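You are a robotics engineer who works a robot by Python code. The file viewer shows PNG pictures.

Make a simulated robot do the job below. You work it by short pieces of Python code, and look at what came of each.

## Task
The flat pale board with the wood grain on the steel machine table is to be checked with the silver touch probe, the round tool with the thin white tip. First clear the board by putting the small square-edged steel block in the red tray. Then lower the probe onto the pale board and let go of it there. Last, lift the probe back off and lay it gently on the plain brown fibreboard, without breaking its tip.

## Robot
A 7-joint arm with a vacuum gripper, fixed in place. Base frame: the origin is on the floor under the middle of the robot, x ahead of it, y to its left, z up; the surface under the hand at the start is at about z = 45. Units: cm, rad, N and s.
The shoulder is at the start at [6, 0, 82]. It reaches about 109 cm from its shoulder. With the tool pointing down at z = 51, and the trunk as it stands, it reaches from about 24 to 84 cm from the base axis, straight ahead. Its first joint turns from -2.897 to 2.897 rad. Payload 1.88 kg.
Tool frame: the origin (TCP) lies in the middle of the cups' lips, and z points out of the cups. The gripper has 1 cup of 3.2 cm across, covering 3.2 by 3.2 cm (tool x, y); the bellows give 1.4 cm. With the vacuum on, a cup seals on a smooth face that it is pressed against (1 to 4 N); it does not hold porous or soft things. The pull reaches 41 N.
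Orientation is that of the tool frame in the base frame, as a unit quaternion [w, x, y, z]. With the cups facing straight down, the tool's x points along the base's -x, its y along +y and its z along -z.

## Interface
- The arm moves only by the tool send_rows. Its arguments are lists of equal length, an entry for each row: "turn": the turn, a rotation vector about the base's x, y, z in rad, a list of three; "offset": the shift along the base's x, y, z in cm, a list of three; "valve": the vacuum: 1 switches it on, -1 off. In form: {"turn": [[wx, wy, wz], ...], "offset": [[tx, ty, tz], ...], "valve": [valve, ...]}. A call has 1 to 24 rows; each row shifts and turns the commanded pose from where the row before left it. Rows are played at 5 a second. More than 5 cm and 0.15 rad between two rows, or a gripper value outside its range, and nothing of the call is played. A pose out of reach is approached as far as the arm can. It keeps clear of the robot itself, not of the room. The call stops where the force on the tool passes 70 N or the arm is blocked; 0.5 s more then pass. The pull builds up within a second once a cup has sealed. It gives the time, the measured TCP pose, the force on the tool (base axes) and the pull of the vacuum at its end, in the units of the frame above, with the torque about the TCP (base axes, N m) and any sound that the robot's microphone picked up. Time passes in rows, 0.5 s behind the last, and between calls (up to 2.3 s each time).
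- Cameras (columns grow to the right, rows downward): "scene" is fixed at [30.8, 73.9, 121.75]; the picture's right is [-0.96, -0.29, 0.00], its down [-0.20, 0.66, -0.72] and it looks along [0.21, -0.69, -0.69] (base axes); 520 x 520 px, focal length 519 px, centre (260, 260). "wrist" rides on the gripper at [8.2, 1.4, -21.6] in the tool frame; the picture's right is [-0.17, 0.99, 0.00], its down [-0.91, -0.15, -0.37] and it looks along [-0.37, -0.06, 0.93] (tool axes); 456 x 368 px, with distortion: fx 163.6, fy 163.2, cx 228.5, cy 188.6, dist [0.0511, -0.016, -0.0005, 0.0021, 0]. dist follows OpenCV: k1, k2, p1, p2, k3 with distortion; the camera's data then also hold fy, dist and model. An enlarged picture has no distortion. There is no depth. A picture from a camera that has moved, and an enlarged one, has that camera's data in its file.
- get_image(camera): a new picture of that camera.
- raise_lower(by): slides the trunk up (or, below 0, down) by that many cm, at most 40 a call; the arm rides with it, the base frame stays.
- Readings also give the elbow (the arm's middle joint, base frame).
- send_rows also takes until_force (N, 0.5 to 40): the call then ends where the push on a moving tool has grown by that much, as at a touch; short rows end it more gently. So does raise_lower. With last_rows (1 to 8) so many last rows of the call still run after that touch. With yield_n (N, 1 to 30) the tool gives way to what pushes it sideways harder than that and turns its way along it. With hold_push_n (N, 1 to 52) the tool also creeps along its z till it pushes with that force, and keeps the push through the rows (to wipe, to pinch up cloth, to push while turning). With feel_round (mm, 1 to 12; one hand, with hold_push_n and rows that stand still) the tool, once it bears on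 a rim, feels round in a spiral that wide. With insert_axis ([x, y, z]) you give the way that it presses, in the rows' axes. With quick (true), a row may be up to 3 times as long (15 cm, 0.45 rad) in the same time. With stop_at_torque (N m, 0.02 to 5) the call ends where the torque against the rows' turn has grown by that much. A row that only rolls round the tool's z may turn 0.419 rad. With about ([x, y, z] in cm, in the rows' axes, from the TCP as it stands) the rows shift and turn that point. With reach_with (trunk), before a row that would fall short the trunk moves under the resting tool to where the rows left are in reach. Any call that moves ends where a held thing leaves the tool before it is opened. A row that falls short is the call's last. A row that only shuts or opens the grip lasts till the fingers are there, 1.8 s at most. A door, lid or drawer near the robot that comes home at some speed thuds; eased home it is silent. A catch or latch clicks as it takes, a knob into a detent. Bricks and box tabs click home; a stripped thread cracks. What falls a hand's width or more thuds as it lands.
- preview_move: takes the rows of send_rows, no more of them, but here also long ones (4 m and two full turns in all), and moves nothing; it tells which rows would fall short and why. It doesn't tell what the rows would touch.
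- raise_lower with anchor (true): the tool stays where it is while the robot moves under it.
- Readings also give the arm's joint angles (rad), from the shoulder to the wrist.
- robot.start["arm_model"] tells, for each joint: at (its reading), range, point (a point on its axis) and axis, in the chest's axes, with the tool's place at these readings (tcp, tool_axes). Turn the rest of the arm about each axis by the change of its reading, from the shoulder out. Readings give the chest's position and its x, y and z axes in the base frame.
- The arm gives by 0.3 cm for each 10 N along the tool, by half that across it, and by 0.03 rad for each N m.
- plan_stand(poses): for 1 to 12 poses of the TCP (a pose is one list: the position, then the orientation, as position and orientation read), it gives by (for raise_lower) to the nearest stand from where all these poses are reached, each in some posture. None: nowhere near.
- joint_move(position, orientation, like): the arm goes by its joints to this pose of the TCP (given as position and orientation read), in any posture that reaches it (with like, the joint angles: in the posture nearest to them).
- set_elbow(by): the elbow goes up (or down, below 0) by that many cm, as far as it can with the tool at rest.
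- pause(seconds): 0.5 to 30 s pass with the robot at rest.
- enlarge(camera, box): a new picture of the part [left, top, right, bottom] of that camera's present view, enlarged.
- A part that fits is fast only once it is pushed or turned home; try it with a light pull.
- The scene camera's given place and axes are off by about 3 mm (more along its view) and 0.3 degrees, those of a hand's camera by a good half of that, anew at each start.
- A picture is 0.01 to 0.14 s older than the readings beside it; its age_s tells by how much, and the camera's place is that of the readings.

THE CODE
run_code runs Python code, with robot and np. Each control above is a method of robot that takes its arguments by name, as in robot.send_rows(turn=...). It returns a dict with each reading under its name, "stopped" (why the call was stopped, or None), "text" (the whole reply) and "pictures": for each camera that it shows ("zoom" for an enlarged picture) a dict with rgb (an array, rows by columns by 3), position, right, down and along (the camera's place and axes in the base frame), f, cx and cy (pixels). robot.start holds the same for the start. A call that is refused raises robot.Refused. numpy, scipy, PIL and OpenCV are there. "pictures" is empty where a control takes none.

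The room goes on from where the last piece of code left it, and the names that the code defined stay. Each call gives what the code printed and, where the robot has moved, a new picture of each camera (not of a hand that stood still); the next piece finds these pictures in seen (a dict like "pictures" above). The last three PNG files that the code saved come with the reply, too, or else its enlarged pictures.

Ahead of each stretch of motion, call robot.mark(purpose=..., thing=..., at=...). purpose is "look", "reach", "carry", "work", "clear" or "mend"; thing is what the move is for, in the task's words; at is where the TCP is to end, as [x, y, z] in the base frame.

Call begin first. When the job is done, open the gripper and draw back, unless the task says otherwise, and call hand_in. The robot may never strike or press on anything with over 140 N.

Request:
begin()

```text
The code runs in /workdir/runs/start0.
time: 0.0
position: [56.46, 2.66, 71.86]
orientation: [0.0, 0.0, 1.0, 0.0]
wrist_force: [-0.2, 0.2, 0.0]
moment: [-0.02, -0.03, 0.01]
pull: 0.1
joint angles: [-0.052, 0.119, 0.361, 1.59, -0.349, 1.26, -0.297]
elbow: [21.09, 0.98, 117.57]
trunk travel left (down, up): [-26.3, 32.7]
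chest position: [0.03, -0.05, 81.89]
chest axes: [[1.0, -0.0004, -0.0005], [0.0004, 1.0, -0.0004], [0.0005, 0.0004, 1.0]]
at 0 s; pictures: scene, wrist
```

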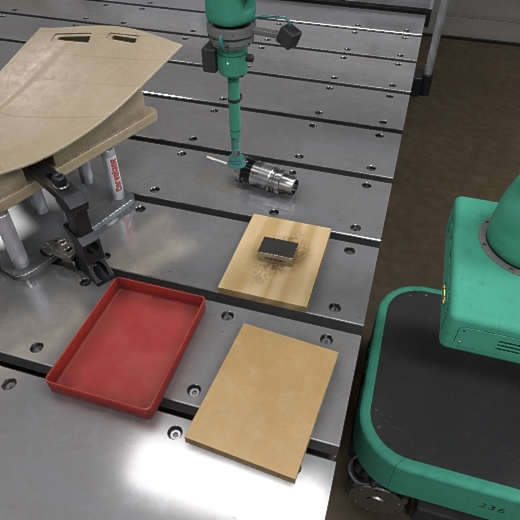

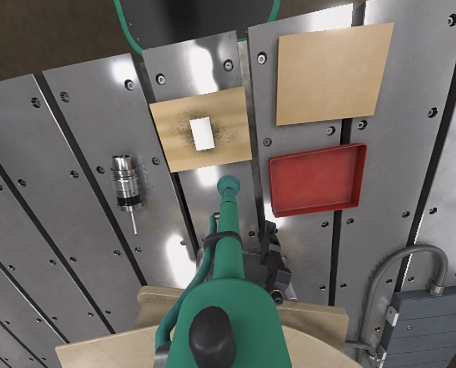

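```python
from PIL import Image
import cv2
print(robot.start.keys())
for k,v in robot.start['pictures'].items():
    print(k,{a:b for a,b in v.items() if a!='rgb'})
print(robot.start['arm_model'])
S0=robot.start['pictures']['scene'];W0=robot.start['pictures']['wrist']
z1=robot.enlarge(camera='scene',box=[195,125,315,225])['pictures']['zoom']
z2=robot.enlarge(camera='wrist',box=[80,145,180,245])['pictures']['zoom']
z3=robot.enlarge(camera='scene',box=[210,200,340,330])['pictures']['zoom']
for z in (z1,z2,z3): print({a:(b if a!='rgb' else b.shape) for a,b in z.items()})
```

```text
dict_keys(['stopped', 'text', 'time', 'position', 'orientation', 'wrist_force', 'moment', 'pull', 'joint angles', 'elbow', 'trunk travel left (down, up)', 'chest position', 'chest axes', 'pictures', 'arm_model'])
scene {'position': array([ 30.8 ,  73.9 , 121.75]), 'right': array([-0.9571, -0.2898,  0.    ]), 'down': array([-0.1999,  0.6601, -0.7241]), 'along': array([ 0.2099, -0.693 , -0.6897]), 'f': 518.7, 'cx': 260.0, 'cy': 260.0, 'age_s': 0.037}
wrist {'position': array([48.22,  3.95, 93.53]), 'right': array([ 1.672e-01,  9.859e-01, -5.000e-04]), 'down': array([ 0.9144, -0.1549,  0.3739]), 'along': array([ 0.3686, -0.063 , -0.9275]), 'f': 163.6, 'cx': 228.5, 'cy': 188.6, 'fy': 163.2, 'dist': array([ 0.0511, -0.016 , -0.0005,  0.0021,  0.    ]), 'model': 'radial', 'age_s': 0.043}
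{'at': [-0.05271, 0.11886, 0.36146, 1.59017, -0.34994, 1.26065, -0.29671], 'range': [[-2.86234, 2.86234], [-1.46608, 2.05949], [-0.45379, 1.65806], [0.03491, 2.56563], [-2.86234, 2.86234], [-2.86234, 2.86234], [-3.00197, 3.00197]], 'point': [[5.97, -0.03, -17.24], [5.96, -0.03, 0.06], [8.3, 0.08, 19.75], [20.93, 0.74, 35.52], [33.56, 1.41, 33.13], [56.36, 2.62, 20.68], [56.36, 2.62, 13.68]], 'axis': [[0.0005, 0.0004, -1.0], [-0.0528, 0.9986, 0.0004], [-0.0528, 0.9986, 0.0004], [-0.0528, 0.9986, 0.0004], [0.8768, 0.0465, -0.4786], [0.2537, 0.8282, -0.4997], [0.0005, 0.0004, -1.0]], 'slides': [False, False, False, False, False, False, False], 'tcp': [56.37, 2.63, -9.92], 'tool_axes': [[-1.0, 0.0004, -0.0005], [0.0004, 1.0, 0.0004], [0.0005, 0.0004, -1.0]]}
{'position': array([ 30.8 ,  73.9 , 121.75]), 'right': array([-0.9571, -0.2898,  0.    ]), 'down': array([-0.1999,  0.6601, -0.7241]), 'along': array([ 0.2099, -0.693 , -0.6897]), 'f': 2247.6, 'cx': 281.7, 'cy': 628.3, 'age_s': 0.037, 'rgb': (520, 520, 3)}
{'position': array([48.22,  3.95, 93.53]), 'right': array([ 1.672e-01,  9.859e-01, -5.000e-04]), 'down': array([ 0.9144, -0.1549,  0.3739]), 'along': array([ 0.3686, -0.063 , -0.9275]), 'f': 612.7, 'cx': 589.6, 'cy': 162.4, 'age_s': 0.043, 'rgb': (373, 456, 3)}
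{'position': array([ 30.8 ,  73.9 , 121.75]), 'right': array([-0.9571, -0.2898,  0.    ]), 'down': array([-0.1999,  0.6601, -0.7241]), 'along': array([ 0.2099, -0.693 , -0.6897]), 'f': 2074.7, 'cx': 200.0, 'cy': 240.0, 'age_s': 0.037, 'rgb': (520, 520, 3)}
at 0 s; pictures: 002_zoom.png, 003_zoom.png, 004_zoom.png
```

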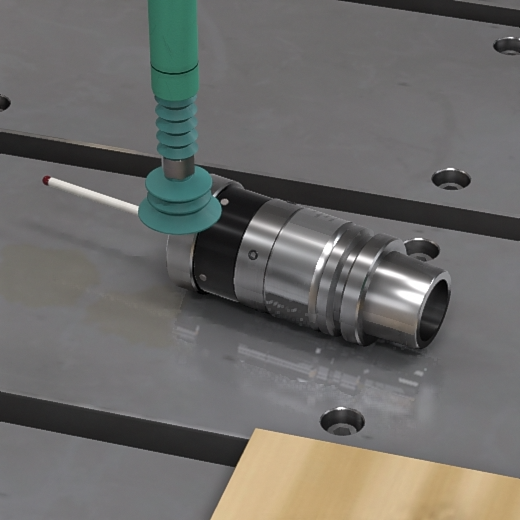

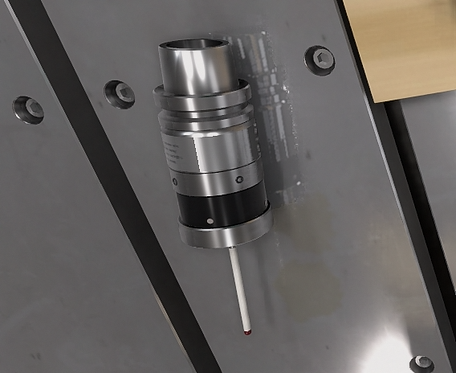

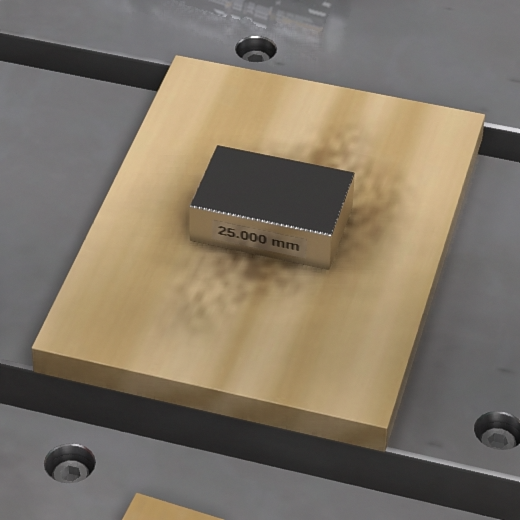

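```python
z4=robot.enlarge(camera='wrist',box=[140,75,265,180])['pictures']['zoom']
z5=robot.enlarge(camera='wrist',box=[255,10,410,230])['pictures']['zoom']
z6=robot.enlarge(camera='scene',box=[30,200,350,520])['pictures']['zoom']
for z in (z4,z5,z6): print({a:(b if a!='rgb' else b.shape) for a,b in z.items()})
```

```text
{'position': array([48.22,  3.95, 93.53]), 'right': array([ 1.672e-01,  9.859e-01, -5.000e-04]), 'down': array([ 0.9144, -0.1549,  0.3739]), 'along': array([ 0.3686, -0.063 , -0.9275]), 'f': 592.0, 'cx': 320.6, 'cy': 403.2, 'age_s': 0.043, 'rgb': (373, 456, 3)}
{'position': array([48.22,  3.95, 93.53]), 'right': array([ 1.672e-01,  9.859e-01, -5.000e-04]), 'down': array([ 0.9144, -0.1549,  0.3739]), 'along': array([ 0.3686, -0.063 , -0.9275]), 'f': 285.4, 'cx': 54.4, 'cy': 300.3, 'age_s': 0.043, 'rgb': (373, 456, 3)}
{'position': array([ 30.8 ,  73.9 , 121.75]), 'right': array([-0.9571, -0.2898,  0.    ]), 'down': array([-0.1999,  0.6601, -0.7241]), 'along': array([ 0.2099, -0.693 , -0.6897]), 'f': 842.8, 'cx': 373.8, 'cy': 97.5, 'age_s': 0.037, 'rgb': (520, 520, 3)}
at 0 s; pictures: 005_zoom.png, 006_zoom.png, 007_zoom.png
```

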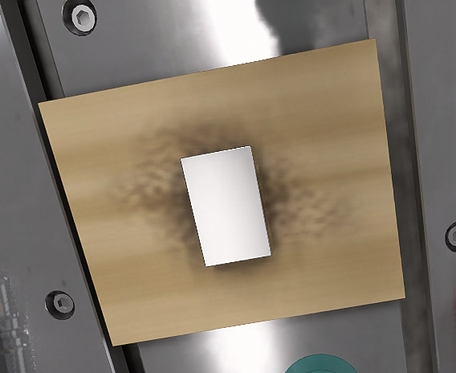

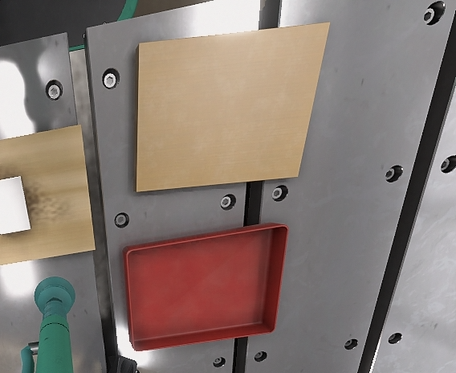

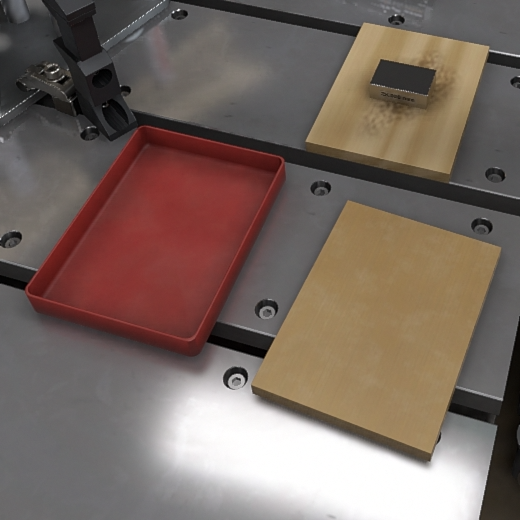

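```python
np.set_printoptions(precision=2,suppress=True)
def ray(c,u,v):
    if 'dist' in c and c.get('dist') is not None:
        K=np.array([[c['f'],0,c['cx']],[0,c.get('fy',c['f']),c['cy']],[0,0,1]])
        x,y=cv2.undistortPoints(np.array([[[u,v]]],float),K,np.array(c['dist']))[0,0]
    else:
        x=(u-c['cx'])/c['f'];y=(v-c['cy'])/c['f']
    d=np.array(c['along'])+x*np.array(c['right'])+y*np.array(c['down'])
    return np.array(c['position'],float),d/np.linalg.norm(d)
def tri(*obs):
    A=np.zeros((3,3));b=np.zeros(3);R=[]
    for c,u,v in obs:
        o,d=ray(c,u,v);M=np.eye(3)-np.outer(d,d);A+=M;b+=M@o;R.append((o,M))
    p=np.linalg.solve(A,b)
    return p,[round(float(np.linalg.norm(M@(p-o))),2) for o,M in R]
def onz(c,u,v,z):
    o,d=ray(c,u,v);return o+d*(z-o[2])/d[2]
def proj(c,p):
    q=np.array(p,float)-c['position'];x,y,z=q@c['right'],q@c['down'],q@c['along']
    if 'dist' in c and c.get('dist') is not None:
        K=np.array([[c['f'],0,c['cx']],[0,c.get('fy',c['f']),c['cy']],[0,0,1]])
        return cv2.projectPoints(np.array([[x,y,z]]),np.zeros(3),np.zeros(3),K,np.array(c['dist']))[0][0,0]
    return np.array([c['cx']+c['f']*x/z,c['cy']+c['f']*y/z])
print('block')
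for a,b in [((218,146),(206,266)),((355,173),(181,158)),((332,235),(250,146)),((190,206),(271,255))]:
    print(tri((z3,*a),(z4,*b)))
print('board')
for a,b in [((175,56),(113,345)),((485,114),(38,103)),((388,429),(375,39)),((32,348),(405,297))]:
    print(tri((z3,*a),(z4,*b)))
print('fibre')
for a,b in [((348,201),(136,191)),((501,248),(139,43)),((432,454),(330,22)),((252,386),(299,176))]:
    print(tri((z6,*a),(z5,*b)))
print('tray')
for a,b in [((140,126),(133,350)),((284,157),(124,248)),((197,346),(288,224)),((26,291),(274,331))]:
    print(tri((z6,*a),(z5,*b)))
print('tip',tri((z1,46,181),(z2,248,332)))
print('bolts',tri((z1,342,421),(z2,319,60)),tri((z1,421,250),(z2,119,94)),tri((z1,451,179),(z2,28,110)))
print(tri((z3,256,48),(z4,60,304)),tri((z6,236,378),(z5,280,193)),tri((z6,266,309),(z5,228,202)))
```

```text
block
(array([53.69, -5.39, 49.97]), [0.13, 0.13])
(array([46.31, -5.32, 50.06]), [0.08, 0.08])
(array([46.34, -0.56, 49.93]), [0.07, 0.07])
(array([53.74, -0.59, 49.89]), [0.15, 0.15])
board
(array([ 58.92, -14.76,  47.62]), [0.22, 0.22])
(array([ 41.12, -14.65,  47.8 ]), [0.06, 0.06])
(array([41.11,  8.88, 47.22]), [0.04, 0.04])
(array([59.  ,  8.88, 47.27]), [0.15, 0.15])
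fibre
(array([51.24, 16.05, 47.08]), [0.15, 0.15])
(array([33.42, 17.5 , 47.17]), [0.09, 0.09])
(array([35.23, 41.36, 47.04]), [0.01, 0.01])
(array([53.06, 40.07, 47.15]), [0.0, 0.0])
tray
(array([78.54, 13.47, 48.47]), [0.29, 0.29])
(array([59.6 , 13.3 , 48.77]), [0.5, 0.5])
(array([59.52, 38.37, 48.42]), [0.15, 0.15])
(array([78.22, 38.06, 48.98]), [0.09, 0.09])
tip (array([ 77.01, -31.46,  49.2 ]), [0.29, 0.29])
bolts (array([ 55.22, -18.65,  46.09]), [0.2, 0.2]) (array([ 55.02, -34.81,  46.7 ]), [0.14, 0.14]) (array([ 54.99, -42.05,  47.19]), [0.15, 0.15])
(array([ 55.17, -18.5 ,  46.27]), [0.19, 0.19]) (array([55.36, 38.92, 45.32]), [0.06, 0.06]) (array([55.42, 30.9 , 45.33]), [0.12, 0.12])
at 0 s; pictures: none, as the robot has not moved
```

```python
print(proj(z1,[56.46,2.66,71.86]), proj(W0,[56.46,2.66,71.86]),proj(z5,[56.46,2.66,71.86]))
for z in (45,45.3):
  for a,b in [((z1,342,421),(z2,319,60)),((z1,421,250),(z2,119,94)),((z1,451,179),(z2,28,110)),((z6,236,378),(z5,280,193)),((z6,266,309),(z5,228,202)),((z6,320,188),(z5,122,220)),((z6,482,227),(z5,110,78))]:
    print(onz(*a,z),onz(*b,z))
for z in (48,48.5):
    print('tip',onz(z1,46,181,z),onz(z2,248,332,z))
    print('rear',onz(z1,434,311,z),onz(z2,194,44,z))
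z7=robot.enlarge(camera='scene',box=[230,145,310,205])['pictures']['zoom']
z8=robot.enlarge(camera='wrist',box=[95,150,160,215])['pictures']['zoom']
```

```text
[183.04 224.24] [229.32 186.01] [ 55.84 295.78]
[ 55.77 -19.94  45.  ] [ 55.18 -19.22  45.  ]
[ 55.7  -37.21  45.  ] [ 55.14 -36.27  45.  ]
[ 55.84 -45.36  45.  ] [ 55.16 -44.3   45.  ]
[55.53 38.78 45.  ] [55.35 39.13 45.  ]
[55.65 30.72 45.  ] [55.36 31.05 45.  ]
[55.75 13.53 45.  ] [55.31 14.01 45.  ]
[36.2  13.65 45.  ] [35.83 13.89 45.  ]
[ 55.67 -19.58  45.3 ] [ 55.14 -19.08  45.3 ]
[ 55.6  -36.78  45.3 ] [ 55.09 -36.02  45.3 ]
[ 55.74 -44.89  45.3 ] [ 55.12 -44.    45.3 ]
[55.43 38.91 45.3 ] [55.31 38.91 45.3 ]
[55.55 30.89 45.3 ] [55.31 30.88 45.3 ]
[55.66 13.77 45.3 ] [55.27 13.95 45.3 ]
[36.17 13.88 45.3 ] [35.91 13.83 45.3 ]
tip [ 78.12 -33.42  48.  ] [ 77.43 -32.28  48.  ]
rear [ 52.55 -27.26  48.  ] [ 52.04 -26.56  48.  ]
tip [ 77.8 -32.7  48.5] [ 77.11 -31.89  48.5 ]
rear [ 52.4  -26.57  48.5 ] [ 52.   -26.22  48.5 ]
at 0 s; pictures: 008_zoom.png, 009_zoom.png
```

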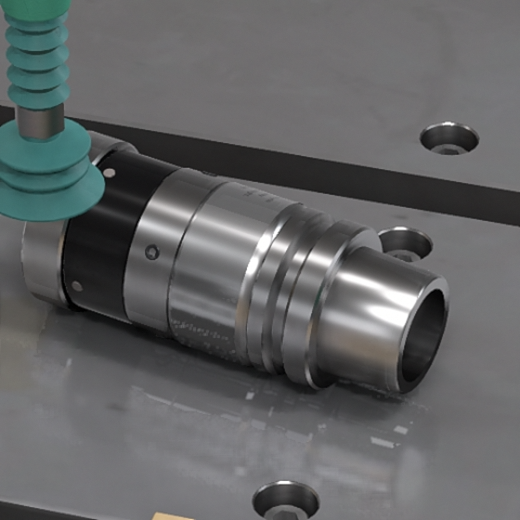

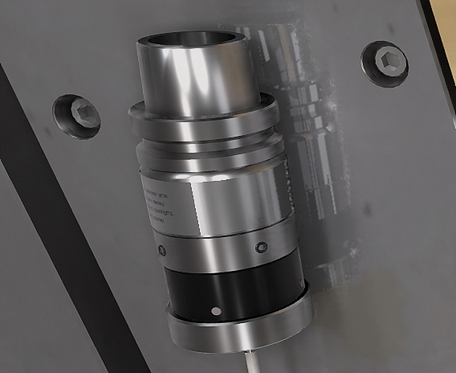

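```python
from scipy.spatial.transform import Rotation as Rot
last=robot.start
def show(r):
    global last
    last=r
    print({k:r[k] for k in ('stopped','time','position','orientation','wrist_force','moment','pull') if k in r})
    for k in r:
        if k not in ('stopped','text','time','position','orientation','wrist_force','moment','pull','joint angles','elbow','trunk travel left (down, up)','chest position','chest axes','pictures'): print(k,r[k])
    return r
def ease(n):
    t=np.linspace(0,1,n+1);return (1-np.cos(np.pi*t))/2
def bez(P,s):
    P=[np.array(p,float) for p in P]
    while len(P)>1: P=[(1-s)*a+s*b for a,b in zip(P[:-1],P[1:])]
    return P[0]
def path(P,n,turn=(0,0,0),valve=-1):
    ss=np.linspace(0,1,400);C=np.array([bez(P,s) for s in ss])
    L=np.r_[0,np.cumsum(np.linalg.norm(np.diff(C,axis=0),axis=1))]
    e=ease(n)
    pts=np.array([np.interp(e*L[-1],L,C[:,i]) for i in range(3)]).T
    off=np.diff(pts,axis=0);tn=np.outer(np.diff(e),turn)
    assert np.linalg.norm(off,axis=1).max()<5, np.linalg.norm(off,axis=1).max()
    return dict(turn=tn.tolist(),offset=off.tolist(),valve=[valve]*n)
p=np.array(last['position'])
robot.mark(purpose='reach',thing='small square-edged steel block',at=[50.0,-2.95,49.4])
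r=show(robot.send_rows(**path([p,[50,-2.95,63],[50,-2.95,52.5]],9)))
print(r['text']);print(r['pictures'].keys())
```

```text
{'stopped': None, 'time': 2.9, 'position': [50.02, -2.87, 52.65], 'orientation': [0.0, 0.0, 1.0, 0.0], 'wrist_force': [0.8, 0.0, 0.4], 'moment': [0.02, 0.03, 0.0], 'pull': 0.1}
joints allow a turn about the tool's z of [3.142, -2.793]
time: 2.9
position: [50.02, -2.87, 52.65]
orientation: [0.0, 0.0, 1.0, 0.0]
wrist_force: [0.8, 0.0, 0.4]
moment: [0.02, 0.03, 0.0]
pull: 0.1
joint angles: [0.065, 0.14, 0.639, 1.775, -0.176, 0.684, -0.239]
elbow: [25.4, -1.24, 113.33]
joints allow a turn about the tool's z of: [3.142, -2.793]
trunk travel left (down, up): [-26.3, 32.7]
chest position: [0.03, -0.05, 81.9]
chest axes: [[1.0, 0.0, -0.0004], [0.0, 1.0, -0.0003], [0.0004, 0.0003, 1.0]]
dict_keys([])
at 3 s; pictures: scene, wrist
```

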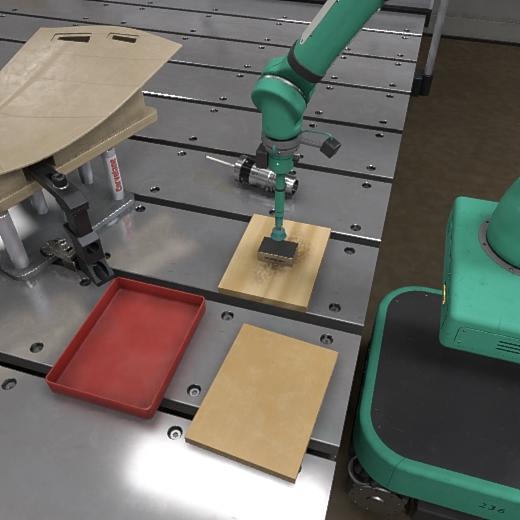

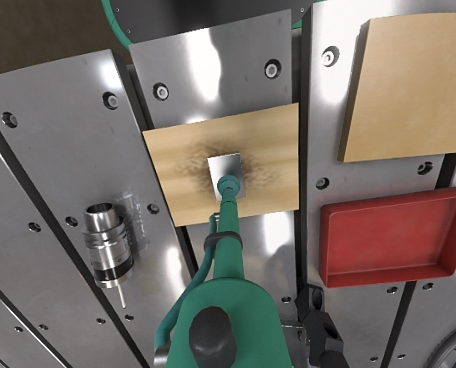

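```python
W1=seen['wrist']
a1=robot.enlarge(camera='wrist',box=[135,95,310,235])['pictures']['zoom']
a2=robot.enlarge(camera='scene',box=[235,200,325,290])['pictures']['zoom']
a3=robot.enlarge(camera='wrist',box=[45,190,175,320])['pictures']['zoom']
```

```text
at 3 s; pictures: 012_zoom.png, 013_zoom.png, 014_zoom.png
```

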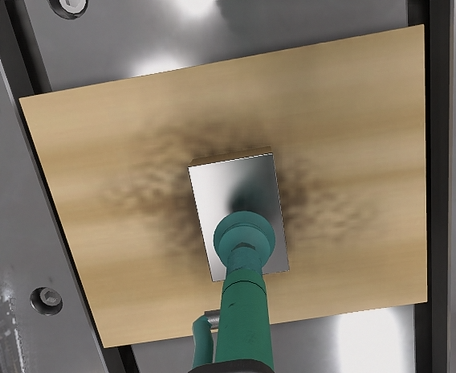

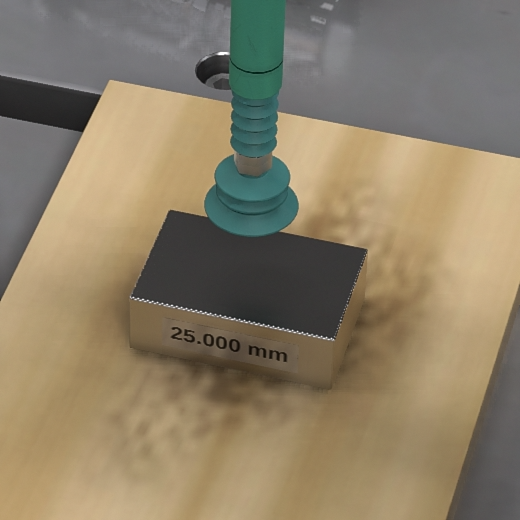

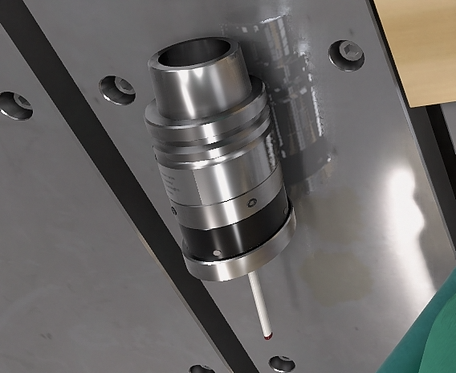

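```python
from scipy.optimize import least_squares
OBS={
'b1':[(z3,218,146),(z4,206,266),(a1,212,281),(a2,169,211)],
'b2':[(z3,355,173),(z4,181,158),(a1,188.5,167),(a2,368,250)],
'b3':[(z3,332,235),(z4,250,146),(a1,272.5,152.5),(a2,334,339)],
'b4':[(z3,190,206),(z4,271,255),(a1,289,270),(a2,130,297)],
'p1':[(z3,175,56),(z4,113,345),(a1,105,347.5),(a2,109,80)],
'p2':[(z3,485,114),(z4,38,103),(a1,19.5,98)],
'p3':[(z3,388,429),(z4,375,39),(a1,424,24.5)],
'p4':[(z3,32,348),(z4,405,297),(a1,427,301)],
'f1':[(z6,348,201),(z5,136,191)],'f2':[(z6,501,248),(z5,139,43)],'f3':[(z6,432,454),(z5,330,22)],'f4':[(z6,252,386),(z5,299,176)],
'tip':[(z1,46,181),(z2,248,332),(a3,267.5,337)],
'h1':[(z1,342,421),(z2,319,60),(a3,346,54),(a1,46,301),(z3,256,48),(z4,60,304),(z8,385,63)],
'h2':[(z1,421,250),(z2,119,94),(a3,117,90),(z8,76,117)],
'h3':[(z1,451,179),(z2,28,110),(a3,15,106)],
'h4':[(z6,236,378),(z5,280,193)],'h5':[(z6,266,309),(z5,228,202)],
'h6':[(z6,320,188),(z5,122,220),(W1,322.5,183)],'h7':[(z6,482,227),(z5,110,78),(W1,331,56)],
'screw':[(z7,152,252),(z8,261.5,247),(a3,252,202.5)],
'dot':[(z7,110,173),(z8,216,311),(a3,217,252.5)],
}
KN=[([56.46,2.66,71.86],(z1,180,211)),([50.02,-2.87,52.65],(a2,251.5,204))]
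def isS(c): return abs(c['position'][1]-73.9)<0.01
def corr(c,x):
    e=x[:6] if isS(c) else x[6:12]
    M=np.array([c['right'],c['down'],c['along']]).T
    M2=M@Rot.from_rotvec(e[3:]).as_matrix()
    d={k:v for k,v in c.items()}
    d['position']=np.array(c['position'])+M@e[:3];d['right'],d['down'],d['along']=M2.T
    return d
def BA(OBS,KN):
    names=list(OBS)
    x0=np.r_[np.zeros(12),np.concatenate([tri(*OBS[n])[0] for n in names])]
    def res(x):
        R=list(x[:12]/np.array([.3,.3,.5,.005,.005,.005,.18,.18,.25,.003,.003,.003]))
        P={n:x[12+3*i:15+3*i] for i,n in enumerate(names)}
        for n in names:
            for c,u,v in OBS[n]:
                R+=list((proj(corr(c,x),P[n])-[u,v])/1.2)
        for p,(c,u,v) in KN: R+=list((proj(corr(c,x),p)-[u,v])/2)
        for grp in (['b1','b2','b3','b4'],['p1','p2','p3','p4'],['f1','f2','f3','f4'],[n for n in names if n[0]=='h']):
            zz=np.array([P[n][2] for n in grp]);R+=list((zz-zz.mean())/0.03)
        return np.array(R)
    s=least_squares(res,x0,loss='soft_l1')
    return s.x[:12],{n:s.x[12+3*i:15+3*i] for i,n in enumerate(names)},s
E,P,s=BA(OBS,KN)
print(E[:3],E[3:6]*57.3,E[6:9],E[9:]*57.3,np.sqrt(np.mean(s.fun**2)))
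for n in P: print(n,P[n])
print(np.mean([P[n] for n in ('b1','b2','b3','b4')],0))
```

```text
[ 0.02 -0.01  0.32] [-0.28  0.04  0.08] [ 0.08 -0.05  0.1 ] [-0.06  0.19 -0.01] 0.4038850487563337
b1 [53.71 -5.31 49.35]
b2 [46.27 -5.3  49.35]
b3 [46.29 -0.44 49.35]
b4 [53.73 -0.44 49.36]
p1 [ 58.99 -14.78  46.9 ]
p2 [ 41.04 -14.8   46.89]
p3 [41.02  9.12 46.88]
p4 [58.97  9.12 46.9 ]
f1 [51.17 16.36 46.93]
f2 [33.36 17.78 46.93]
f3 [35.17 41.6  46.93]
f4 [52.97 40.29 46.93]
tip [ 76.97 -31.24  48.79]
h1 [ 55.25 -18.78  45.2 ]
h2 [ 55.24 -35.71  45.2 ]
h3 [ 55.29 -43.61  45.2 ]
h4 [55.28 39.16 45.2 ]
h5 [55.35 31.17 45.2 ]
h6 [55.34 14.19 45.2 ]
h7 [35.98 14.17 45.2 ]
screw [ 62.4  -25.52  50.15]
dot [ 64.86 -28.13  51.5 ]
[50.   -2.87 49.35]
at 3 s; pictures: none, as the robot has not moved
```

```python
def rows(offs,valve,turns=None):
    offs=[list(map(float,o)) for o in offs]
    return dict(turn=turns or [[0,0,0]]*len(offs),offset=offs,valve=[valve]*len(offs) if np.isscalar(valve) else valve)
r=show(robot.send_rows(**rows([[0,0.02,-0.5]]*4+[[0,0,-0.5]]*2+[[0,0,-0.3]]*4,[-1]*4+[1]*6),until_force=3))
print(r['text'])
```

```text
{'stopped': "stopped in row 8: the force on the tool changed by as much as was asked; the commanded pose now lies on the row's line, as far along as the tool got", 'time': 4.9, 'position': [49.93, -2.84, 49.55], 'orientation': [-0.002, 0.0, 1.0, 0.0], 'wrist_force': [-0.4, 0.7, -0.9], 'moment': [-0.01, -0.02, -0.01], 'pull': 40.4}
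joints allow a turn about the tool's z of [3.142, -2.793]
stopped in row 8 the force on the tool changed by as much as was asked; the commanded pose now lies on the row's line, as far along as the tool got
time: 4.9
position: [49.93, -2.84, 49.55]
orientation: [-0.002, 0.0, 1.0, 0.0]
wrist_force: [-0.4, 0.7, -0.9]
moment: [-0.01, -0.02, -0.01]
pull: 40.4
joint angles: [0.065, 0.192, 0.674, 1.749, -0.157, 0.613, -0.22]
elbow: [27.26, -1.51, 111.28]
joints allow a turn about the tool's z of: [3.142, -2.793]
trunk travel left (down, up): [-26.3, 32.7]
chest position: [-0.09, 0.01, 82.07]
chest axes: [[1.0, 0.0, 0.0003], [0.0, 1.0, -0.0003], [-0.0003, 0.0003, 1.0]]
stopped in row 8: the force on the tool changed by as much as was asked; the commanded pose now lies on the row's line, as far along as the tool got
at 5 s; pictures: scene, wrist
```

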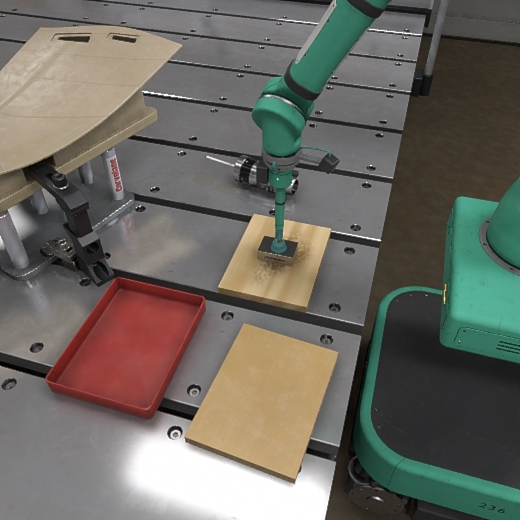

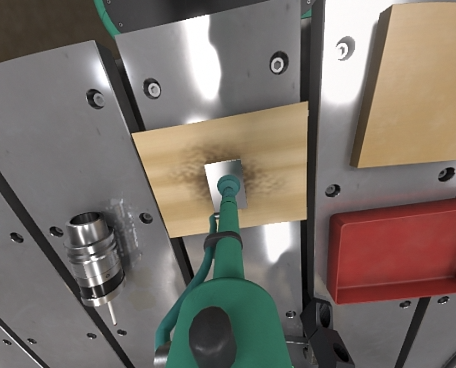

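```python
a4=robot.enlarge(camera='wrist',box=[40,200,165,330])['pictures']['zoom']
p=np.array(last['position'])
robot.mark(purpose='carry',thing='small square-edged steel block',at=[68.5,25.0,48.0])
r=show(robot.send_rows(**path([p,p+[0,0,9],p+[0,0,11],[68.5,25,62],[68.5,25,59],[68.5,25,49.8]],18,valve=1)))
```

```text
{'stopped': None, 'time': 8.8, 'position': [68.56, 25.09, 49.82], 'orientation': [-0.002, 0.0, 1.0, 0.0], 'wrist_force': [-0.2, 0.4, -6.8], 'moment': [0.02, 0.05, 0.02], 'pull': 40.8}
joints allow a turn about the tool's z of [2.967, -2.967]
at 9 s; pictures: scene, wrist, 017_zoom.png
```

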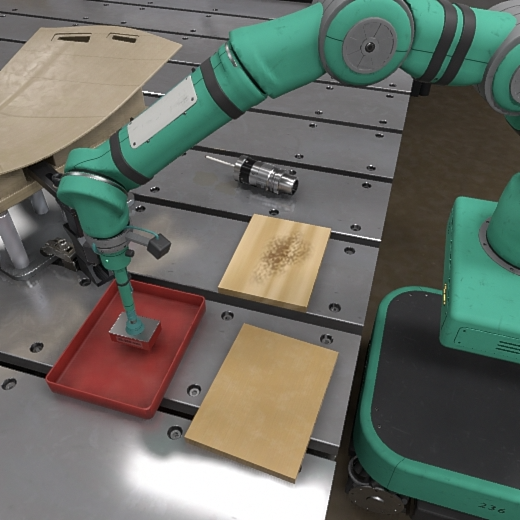

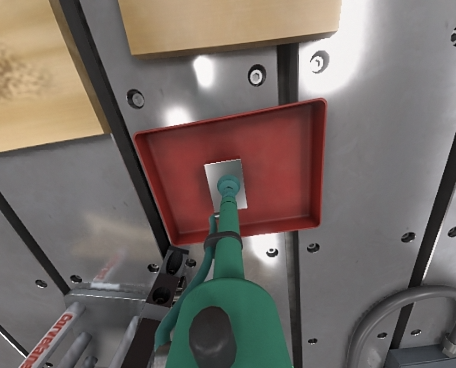

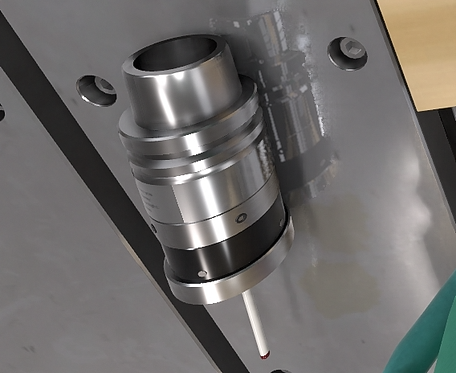

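```python
r=show(robot.send_rows(**rows([[0,0,-0.45]]*2+[[0,0,-0.3]]*7,1),until_force=5))
s1=robot.enlarge(camera='scene',box=[202,125,304,227])['pictures']['zoom']
s2=robot.enlarge(camera='scene',box=[215,200,335,320])['pictures']['zoom']
s3=robot.enlarge(camera='scene',box=[85,285,185,385])['pictures']['zoom']
```

```text
{'stopped': "stopped in row 8: the force on the tool changed by as much as was asked; the commanded pose now lies on the row's line, as far along as the tool got", 'time': 11.0, 'position': [68.46, 24.9, 48.01], 'orientation': [-0.002, 0.0, 1.0, 0.0], 'wrist_force': [0.4, 0.4, -6.7], 'moment': [0.01, 0.01, 0.01], 'pull': 40.8}
joints allow a turn about the tool's z of [2.967, -2.967]
stopped in row 8 the force on the tool changed by as much as was asked; the commanded pose now lies on the row's line, as far along as the tool got
at 11 s; pictures: scene, wrist, 021_zoom.png, 022_zoom.png, 023_zoom.png
```

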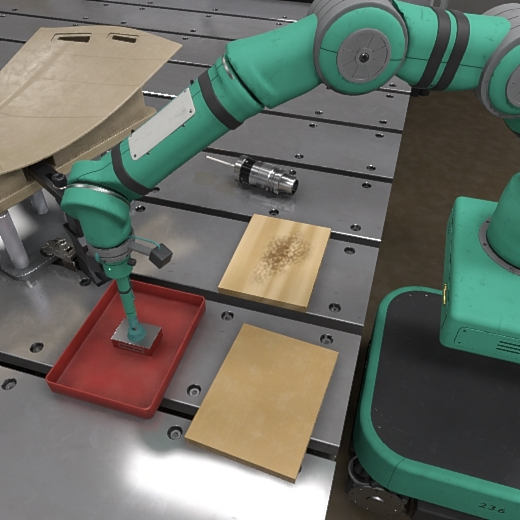

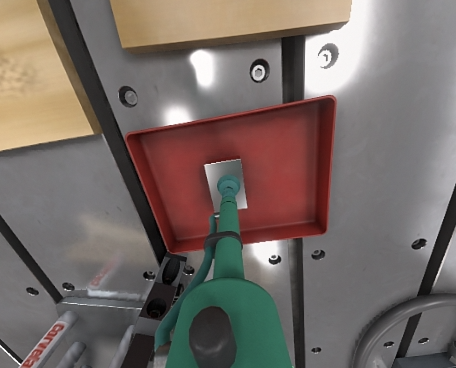

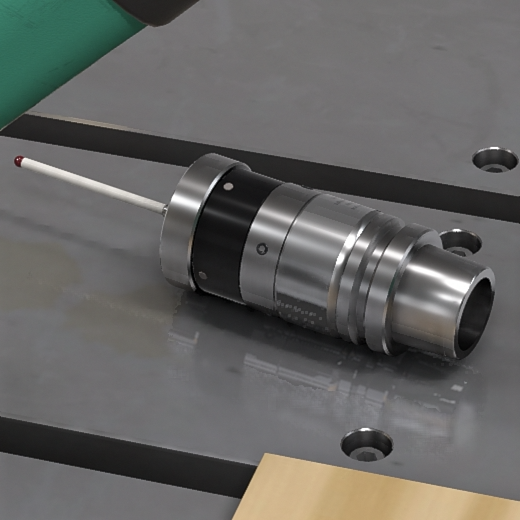

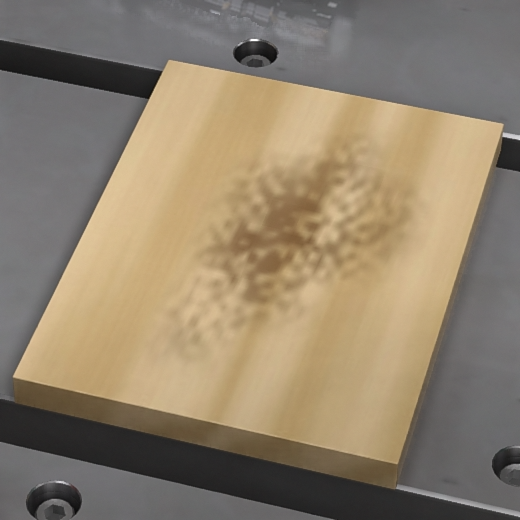

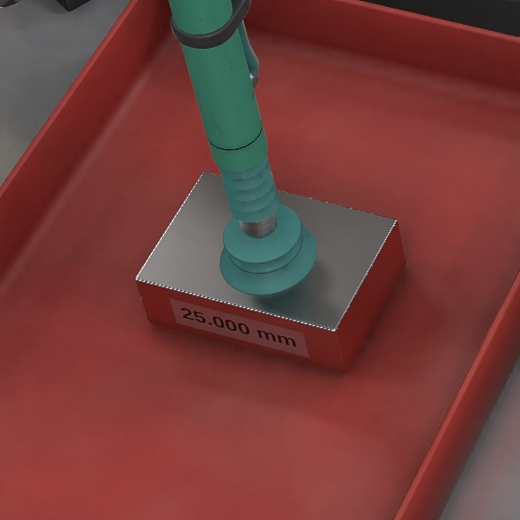

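```python
OBS['tip']+=[(a4,264.5,355),(s1,19,161.5)]
OBS['screw']+=[(a4,241,217.5),(s1,262,249)]
OBS['dot']+=[(a4,202,274),(s1,228.5,186.5)]
OBS['h1']+=[(a4,348,54),(s1,366,444)]
OBS['h2']+=[(a4,96.5,90.5)]
OBS['h3']+=[(s1,495,160)]
E,P,s=BA(OBS,KN)
print(E[:3],E[3:6]*57.3,E[6:9],E[9:]*57.3,np.sqrt(np.mean(s.fun**2)))
for n in ('tip','screw','dot','h1','b1','p1'): print(n,P[n])
C=lambda c:corr(c,E)
def T(*o): return tri(*[(C(c),u,v) for c,u,v in o])
print('rear',T((s1,476,314),(z7,424,336),(a4,174,53),(a3,193,53),(z8,192,39)))
print('flat edge a',T((z8,196,182),(a3,194,169),(a4,171,189)))
print('flat edge b',T((z8,199,236),(a3,200,206),(a4,180,226)))
def big(c,name,box,k=3):
    im=Image.fromarray(np.array(c['rgb']).astype('uint8')).crop(box);im.resize((im.width*k,im.height*k),Image.BICUBIC).save(name)
big(z8,'o1.png',(100,10,340,370));big(a4,'o2.png',(100,20,320,320));big(s1,'o3.png',(150,140,510,380))
```

```text
[ 0.07 -0.03  0.26] [-0.29  0.01  0.13] [ 0.06 -0.06  0.09] [-0.08  0.25  0.02] 0.4422151671189585
tip [ 76.95 -31.17  48.83]
screw [ 62.4  -25.47  50.17]
dot [ 64.84 -28.02  51.57]
h1 [ 55.29 -18.74  45.22]
b1 [53.72 -5.31 49.34]
p1 [ 59.01 -14.77  46.89]
rear (array([ 52.15, -26.1 ,  48.15]), [0.05, 0.06, 0.04, 0.09, 0.04])
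flat edge a (array([ 58.13, -26.16,  51.84]), [0.07, 0.13, 0.1])
flat edge b (array([ 60.79, -27.08,  51.82]), [0.01, 0.05, 0.05])
at 11 s; pictures: o1.png, o2.png, o3.png
```

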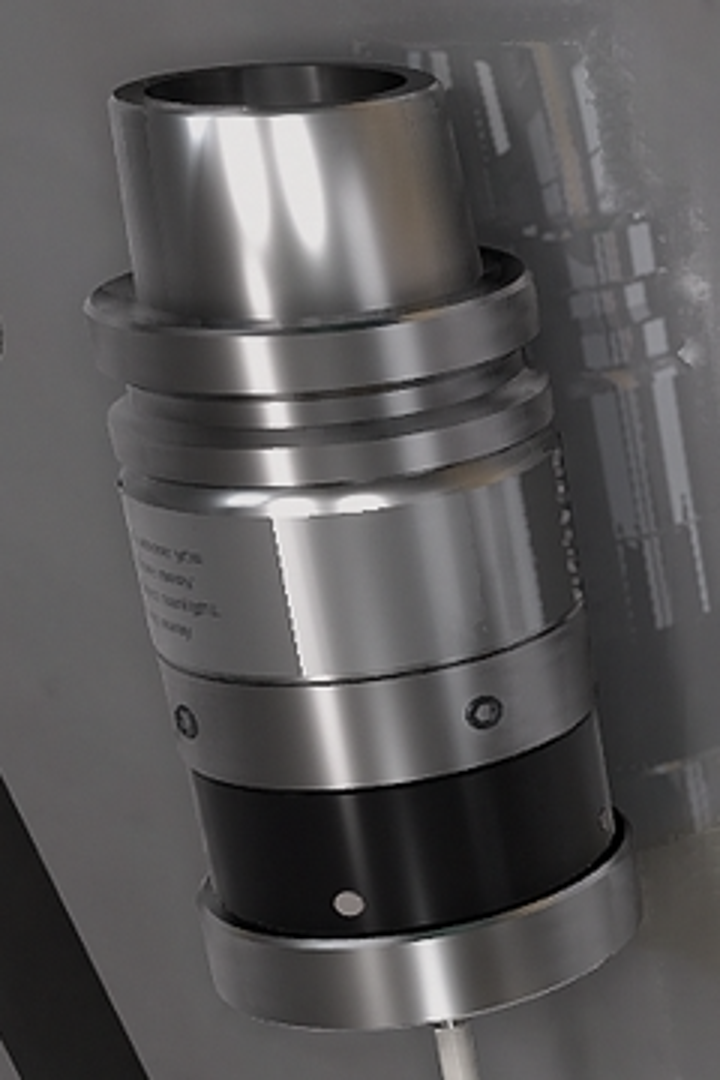

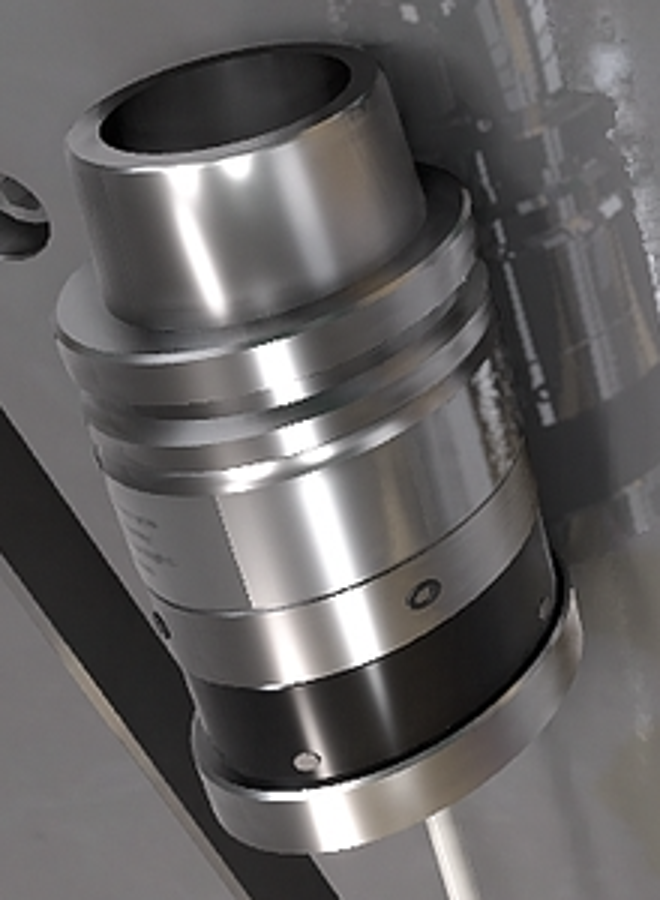

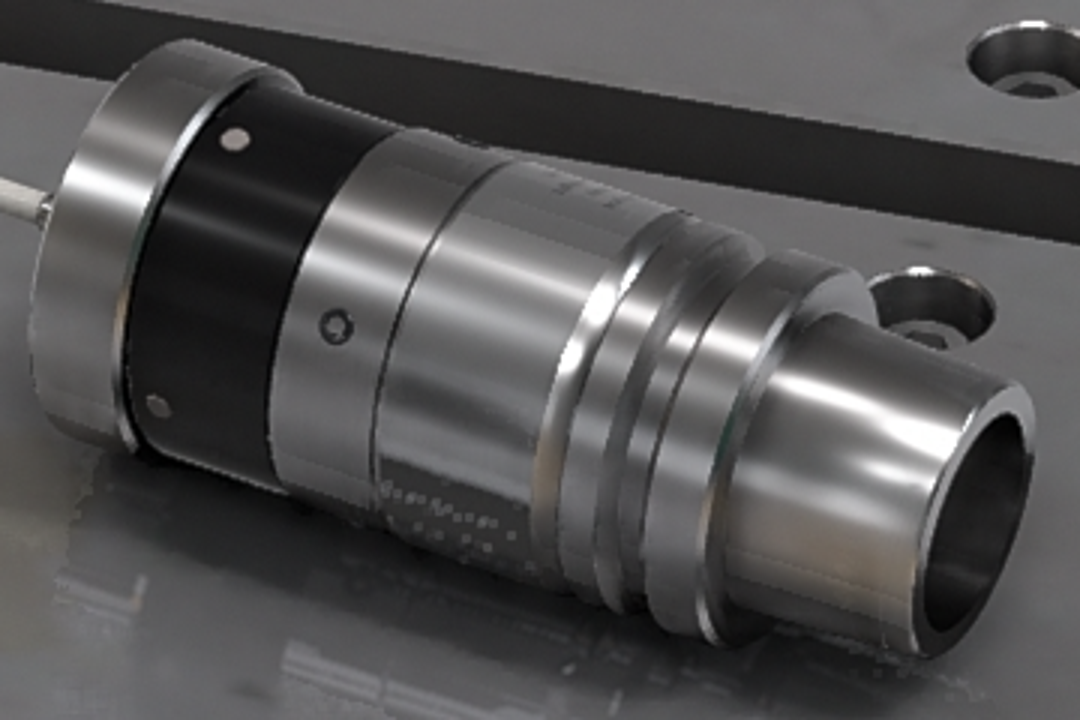

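```python
from PIL import ImageDraw
A0=np.array([52.15,-26.1,48.15]);A1=np.array([76.95,-31.17,48.83])
prof=[(0,2.3),(3.2,3.15),(5.8,3.15),(6.2,3.15),(9.2,3.15),(11,3.15),(13.7,3.4),(15.3,3.4)]
def overlay(c,A0,A1,name,box=None,k=3,prof=prof,extra=[]):
    ax=(A1-A0)/np.linalg.norm(A1-A0);u=np.cross([0,0,1],ax);u/=np.linalg.norm(u);w=np.cross(ax,u)
    cc=C(c);im=Image.fromarray(np.array(c['rgb']).astype('uint8'))
    box=box or (0,0,im.width,im.height)
    im=im.crop(box);im=im.resize((im.width*k,im.height*k),Image.BICUBIC);d=ImageDraw.Draw(im)
    def pt(p,col,rr=1):
        q=(proj(cc,p)-box[:2])*k;d.ellipse([q[0]-rr,q[1]-rr,q[0]+rr,q[1]+rr],fill=col)
    for s_,r_ in prof:
        for t in np.linspace(0,2*np.pi,60):
            n=u*np.cos(t)+w*np.sin(t);p=A0+ax*s_+r_*n
            if n@(cc['position']-p)>0 or s_==0: pt(p,(255,0,0))
    pt(A1,(0,255,0),2)
    for p in extra: pt(p,(0,255,255),3)
    im.save(name)
overlay(z8,A0,A1,'o1.png',(100,10,340,370));overlay(a4,A0,A1,'o2.png',(100,20,320,370));overlay(s1,A0,A1,'o3.png',(150,140,510,380))
```

```text
at 11 s; pictures: o1.png, o2.png, o3.png
```

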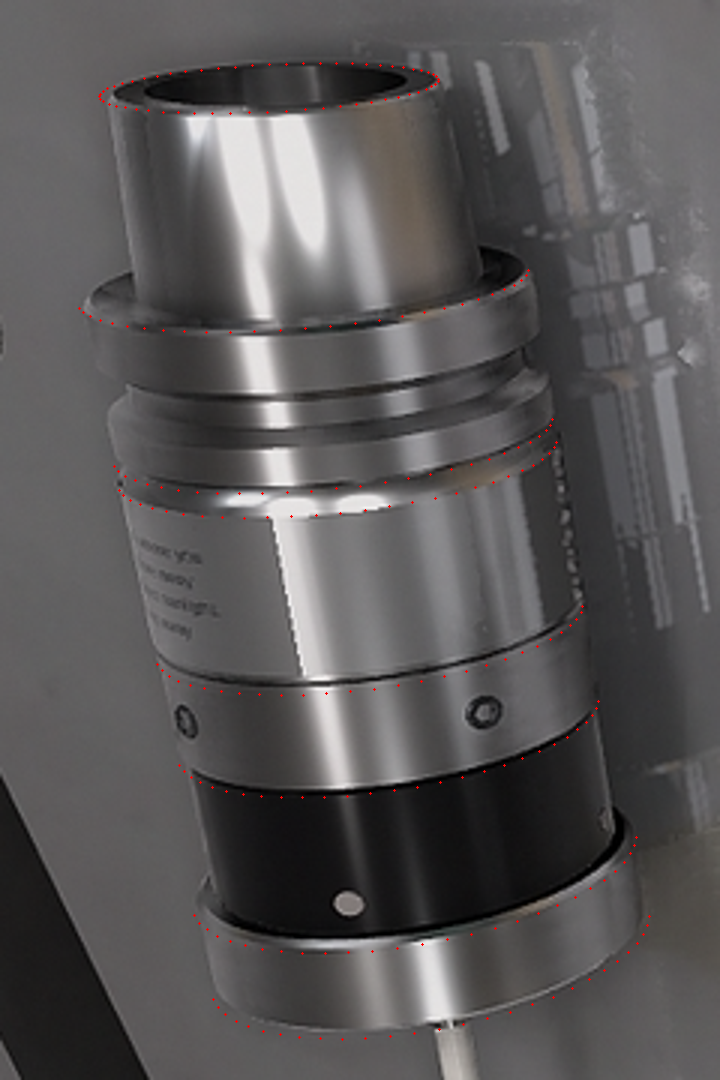

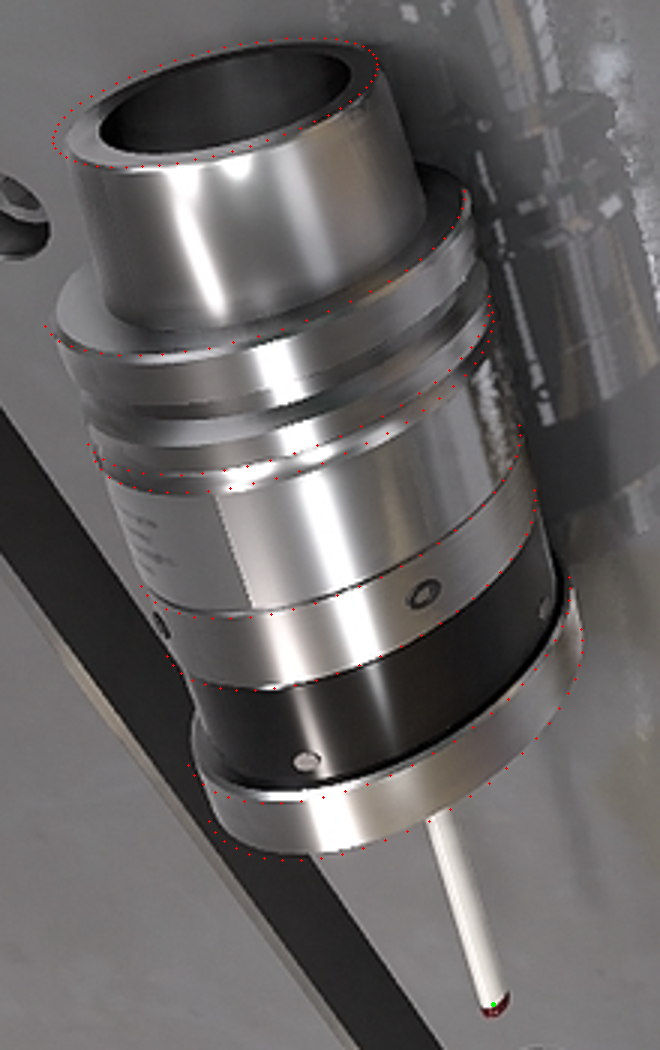

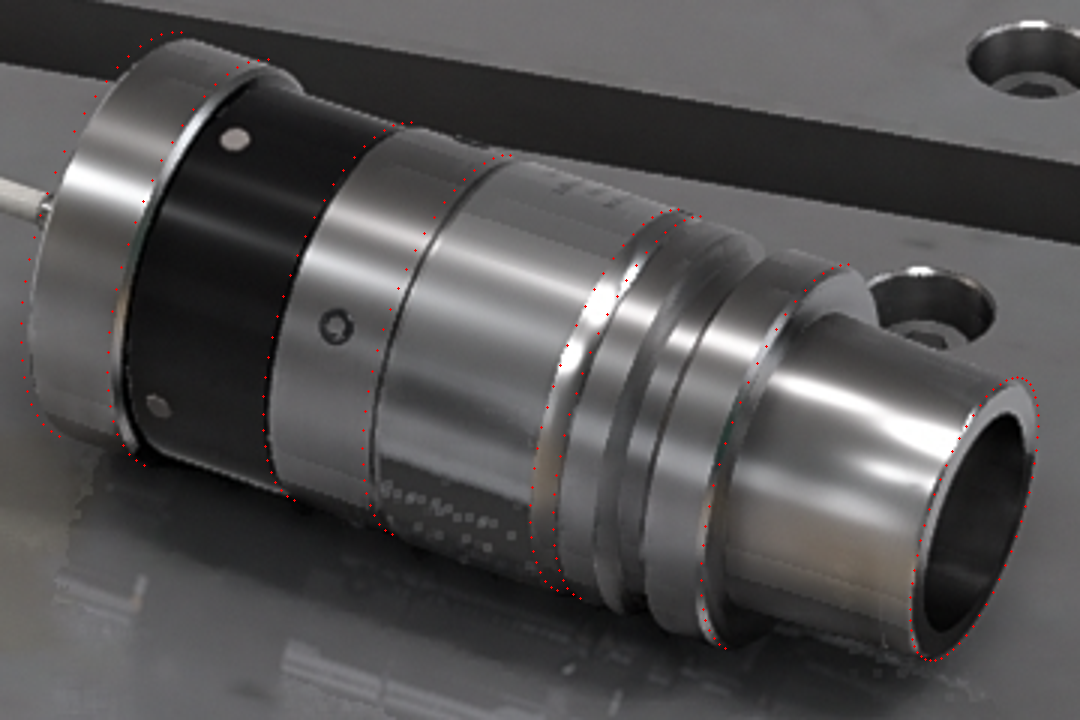

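```python
r=show(robot.send_rows(**rows([[0,0,-0.1],[0,0,-0.08]],1)))
if r['wrist_force'][2]>-4:
    robot.mark(purpose='clear',thing='small square-edged steel block',at=[68.46,24.9,52])
    r=show(robot.send_rows(**rows([[0,0,0]]*2,-1)))
```

```text
{'stopped': None, 'time': 11.5, 'position': [68.48, 24.92, 47.99], 'orientation': [-0.001, 0.0, 1.0, 0.0], 'wrist_force': [-0.8, -0.8, -2.1], 'moment': [-0.04, 0.03, -0.02], 'pull': 41.0}
joints allow a turn about the tool's z of [2.967, -2.967]
{'stopped': None, 'time': 13.3, 'position': [68.48, 24.98, 47.69], 'orientation': [0.0, 0.0, 1.0, -0.001], 'wrist_force': [0.1, 0.8, 0.7], 'moment': [0.03, 0.0, 0.01], 'pull': 0.0}
mean force [-0.16, -0.13, 0.89]
joints allow a turn about the tool's z of [2.967, -2.967]
at 13 s; pictures: scene, wrist
```

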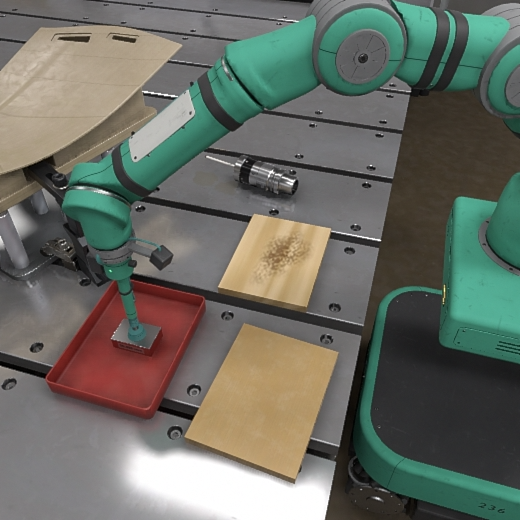

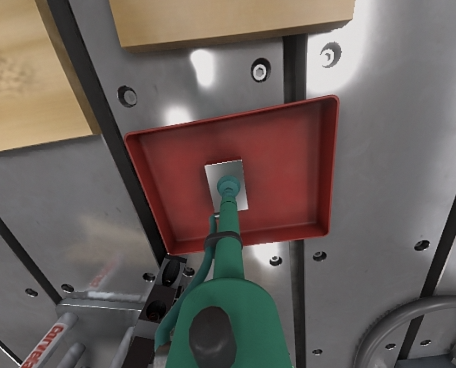

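```python
ax=(A1-A0)/np.linalg.norm(A1-A0)
G=A0+8.3*ax+[0,0.03,3.15];print(G)
p=np.array(last['position'])
robot.mark(purpose='reach',thing='silver touch probe',at=G.round(2).tolist())
r=show(robot.send_rows(**path([p,p+[0,0,10],p+[-2,-2,14],G+[0,2,11],G+[0,0,9],G+[0,0,2.5]],22,valve=-1)))
b1=robot.enlarge(camera='wrist',box=[175,125,285,235])['pictures']['zoom']
b2=robot.enlarge(camera='scene',box=[215,125,305,215])['pictures']['zoom']
tcp=np.array(r['position'])
overlay(b1,A0,A1,'o1.png',k=2,extra=[G,tcp]);overlay(b2,A0,A1,'o2.png',k=2,extra=[G,tcp])
```

```text
[ 60.28 -27.73  51.52]
{'stopped': None, 'time': 18.4, 'position': [60.15, -27.7, 54.1], 'orientation': [0.0, 0.0, 1.0, 0.0], 'wrist_force': [-0.3, -0.8, -0.4], 'moment': [0.02, -0.02, 0.01], 'pull': 0.1}
joints allow a turn about the tool's z of [3.665, -2.269]
at 18 s; pictures: scene, wrist, o1.png, o2.png
```

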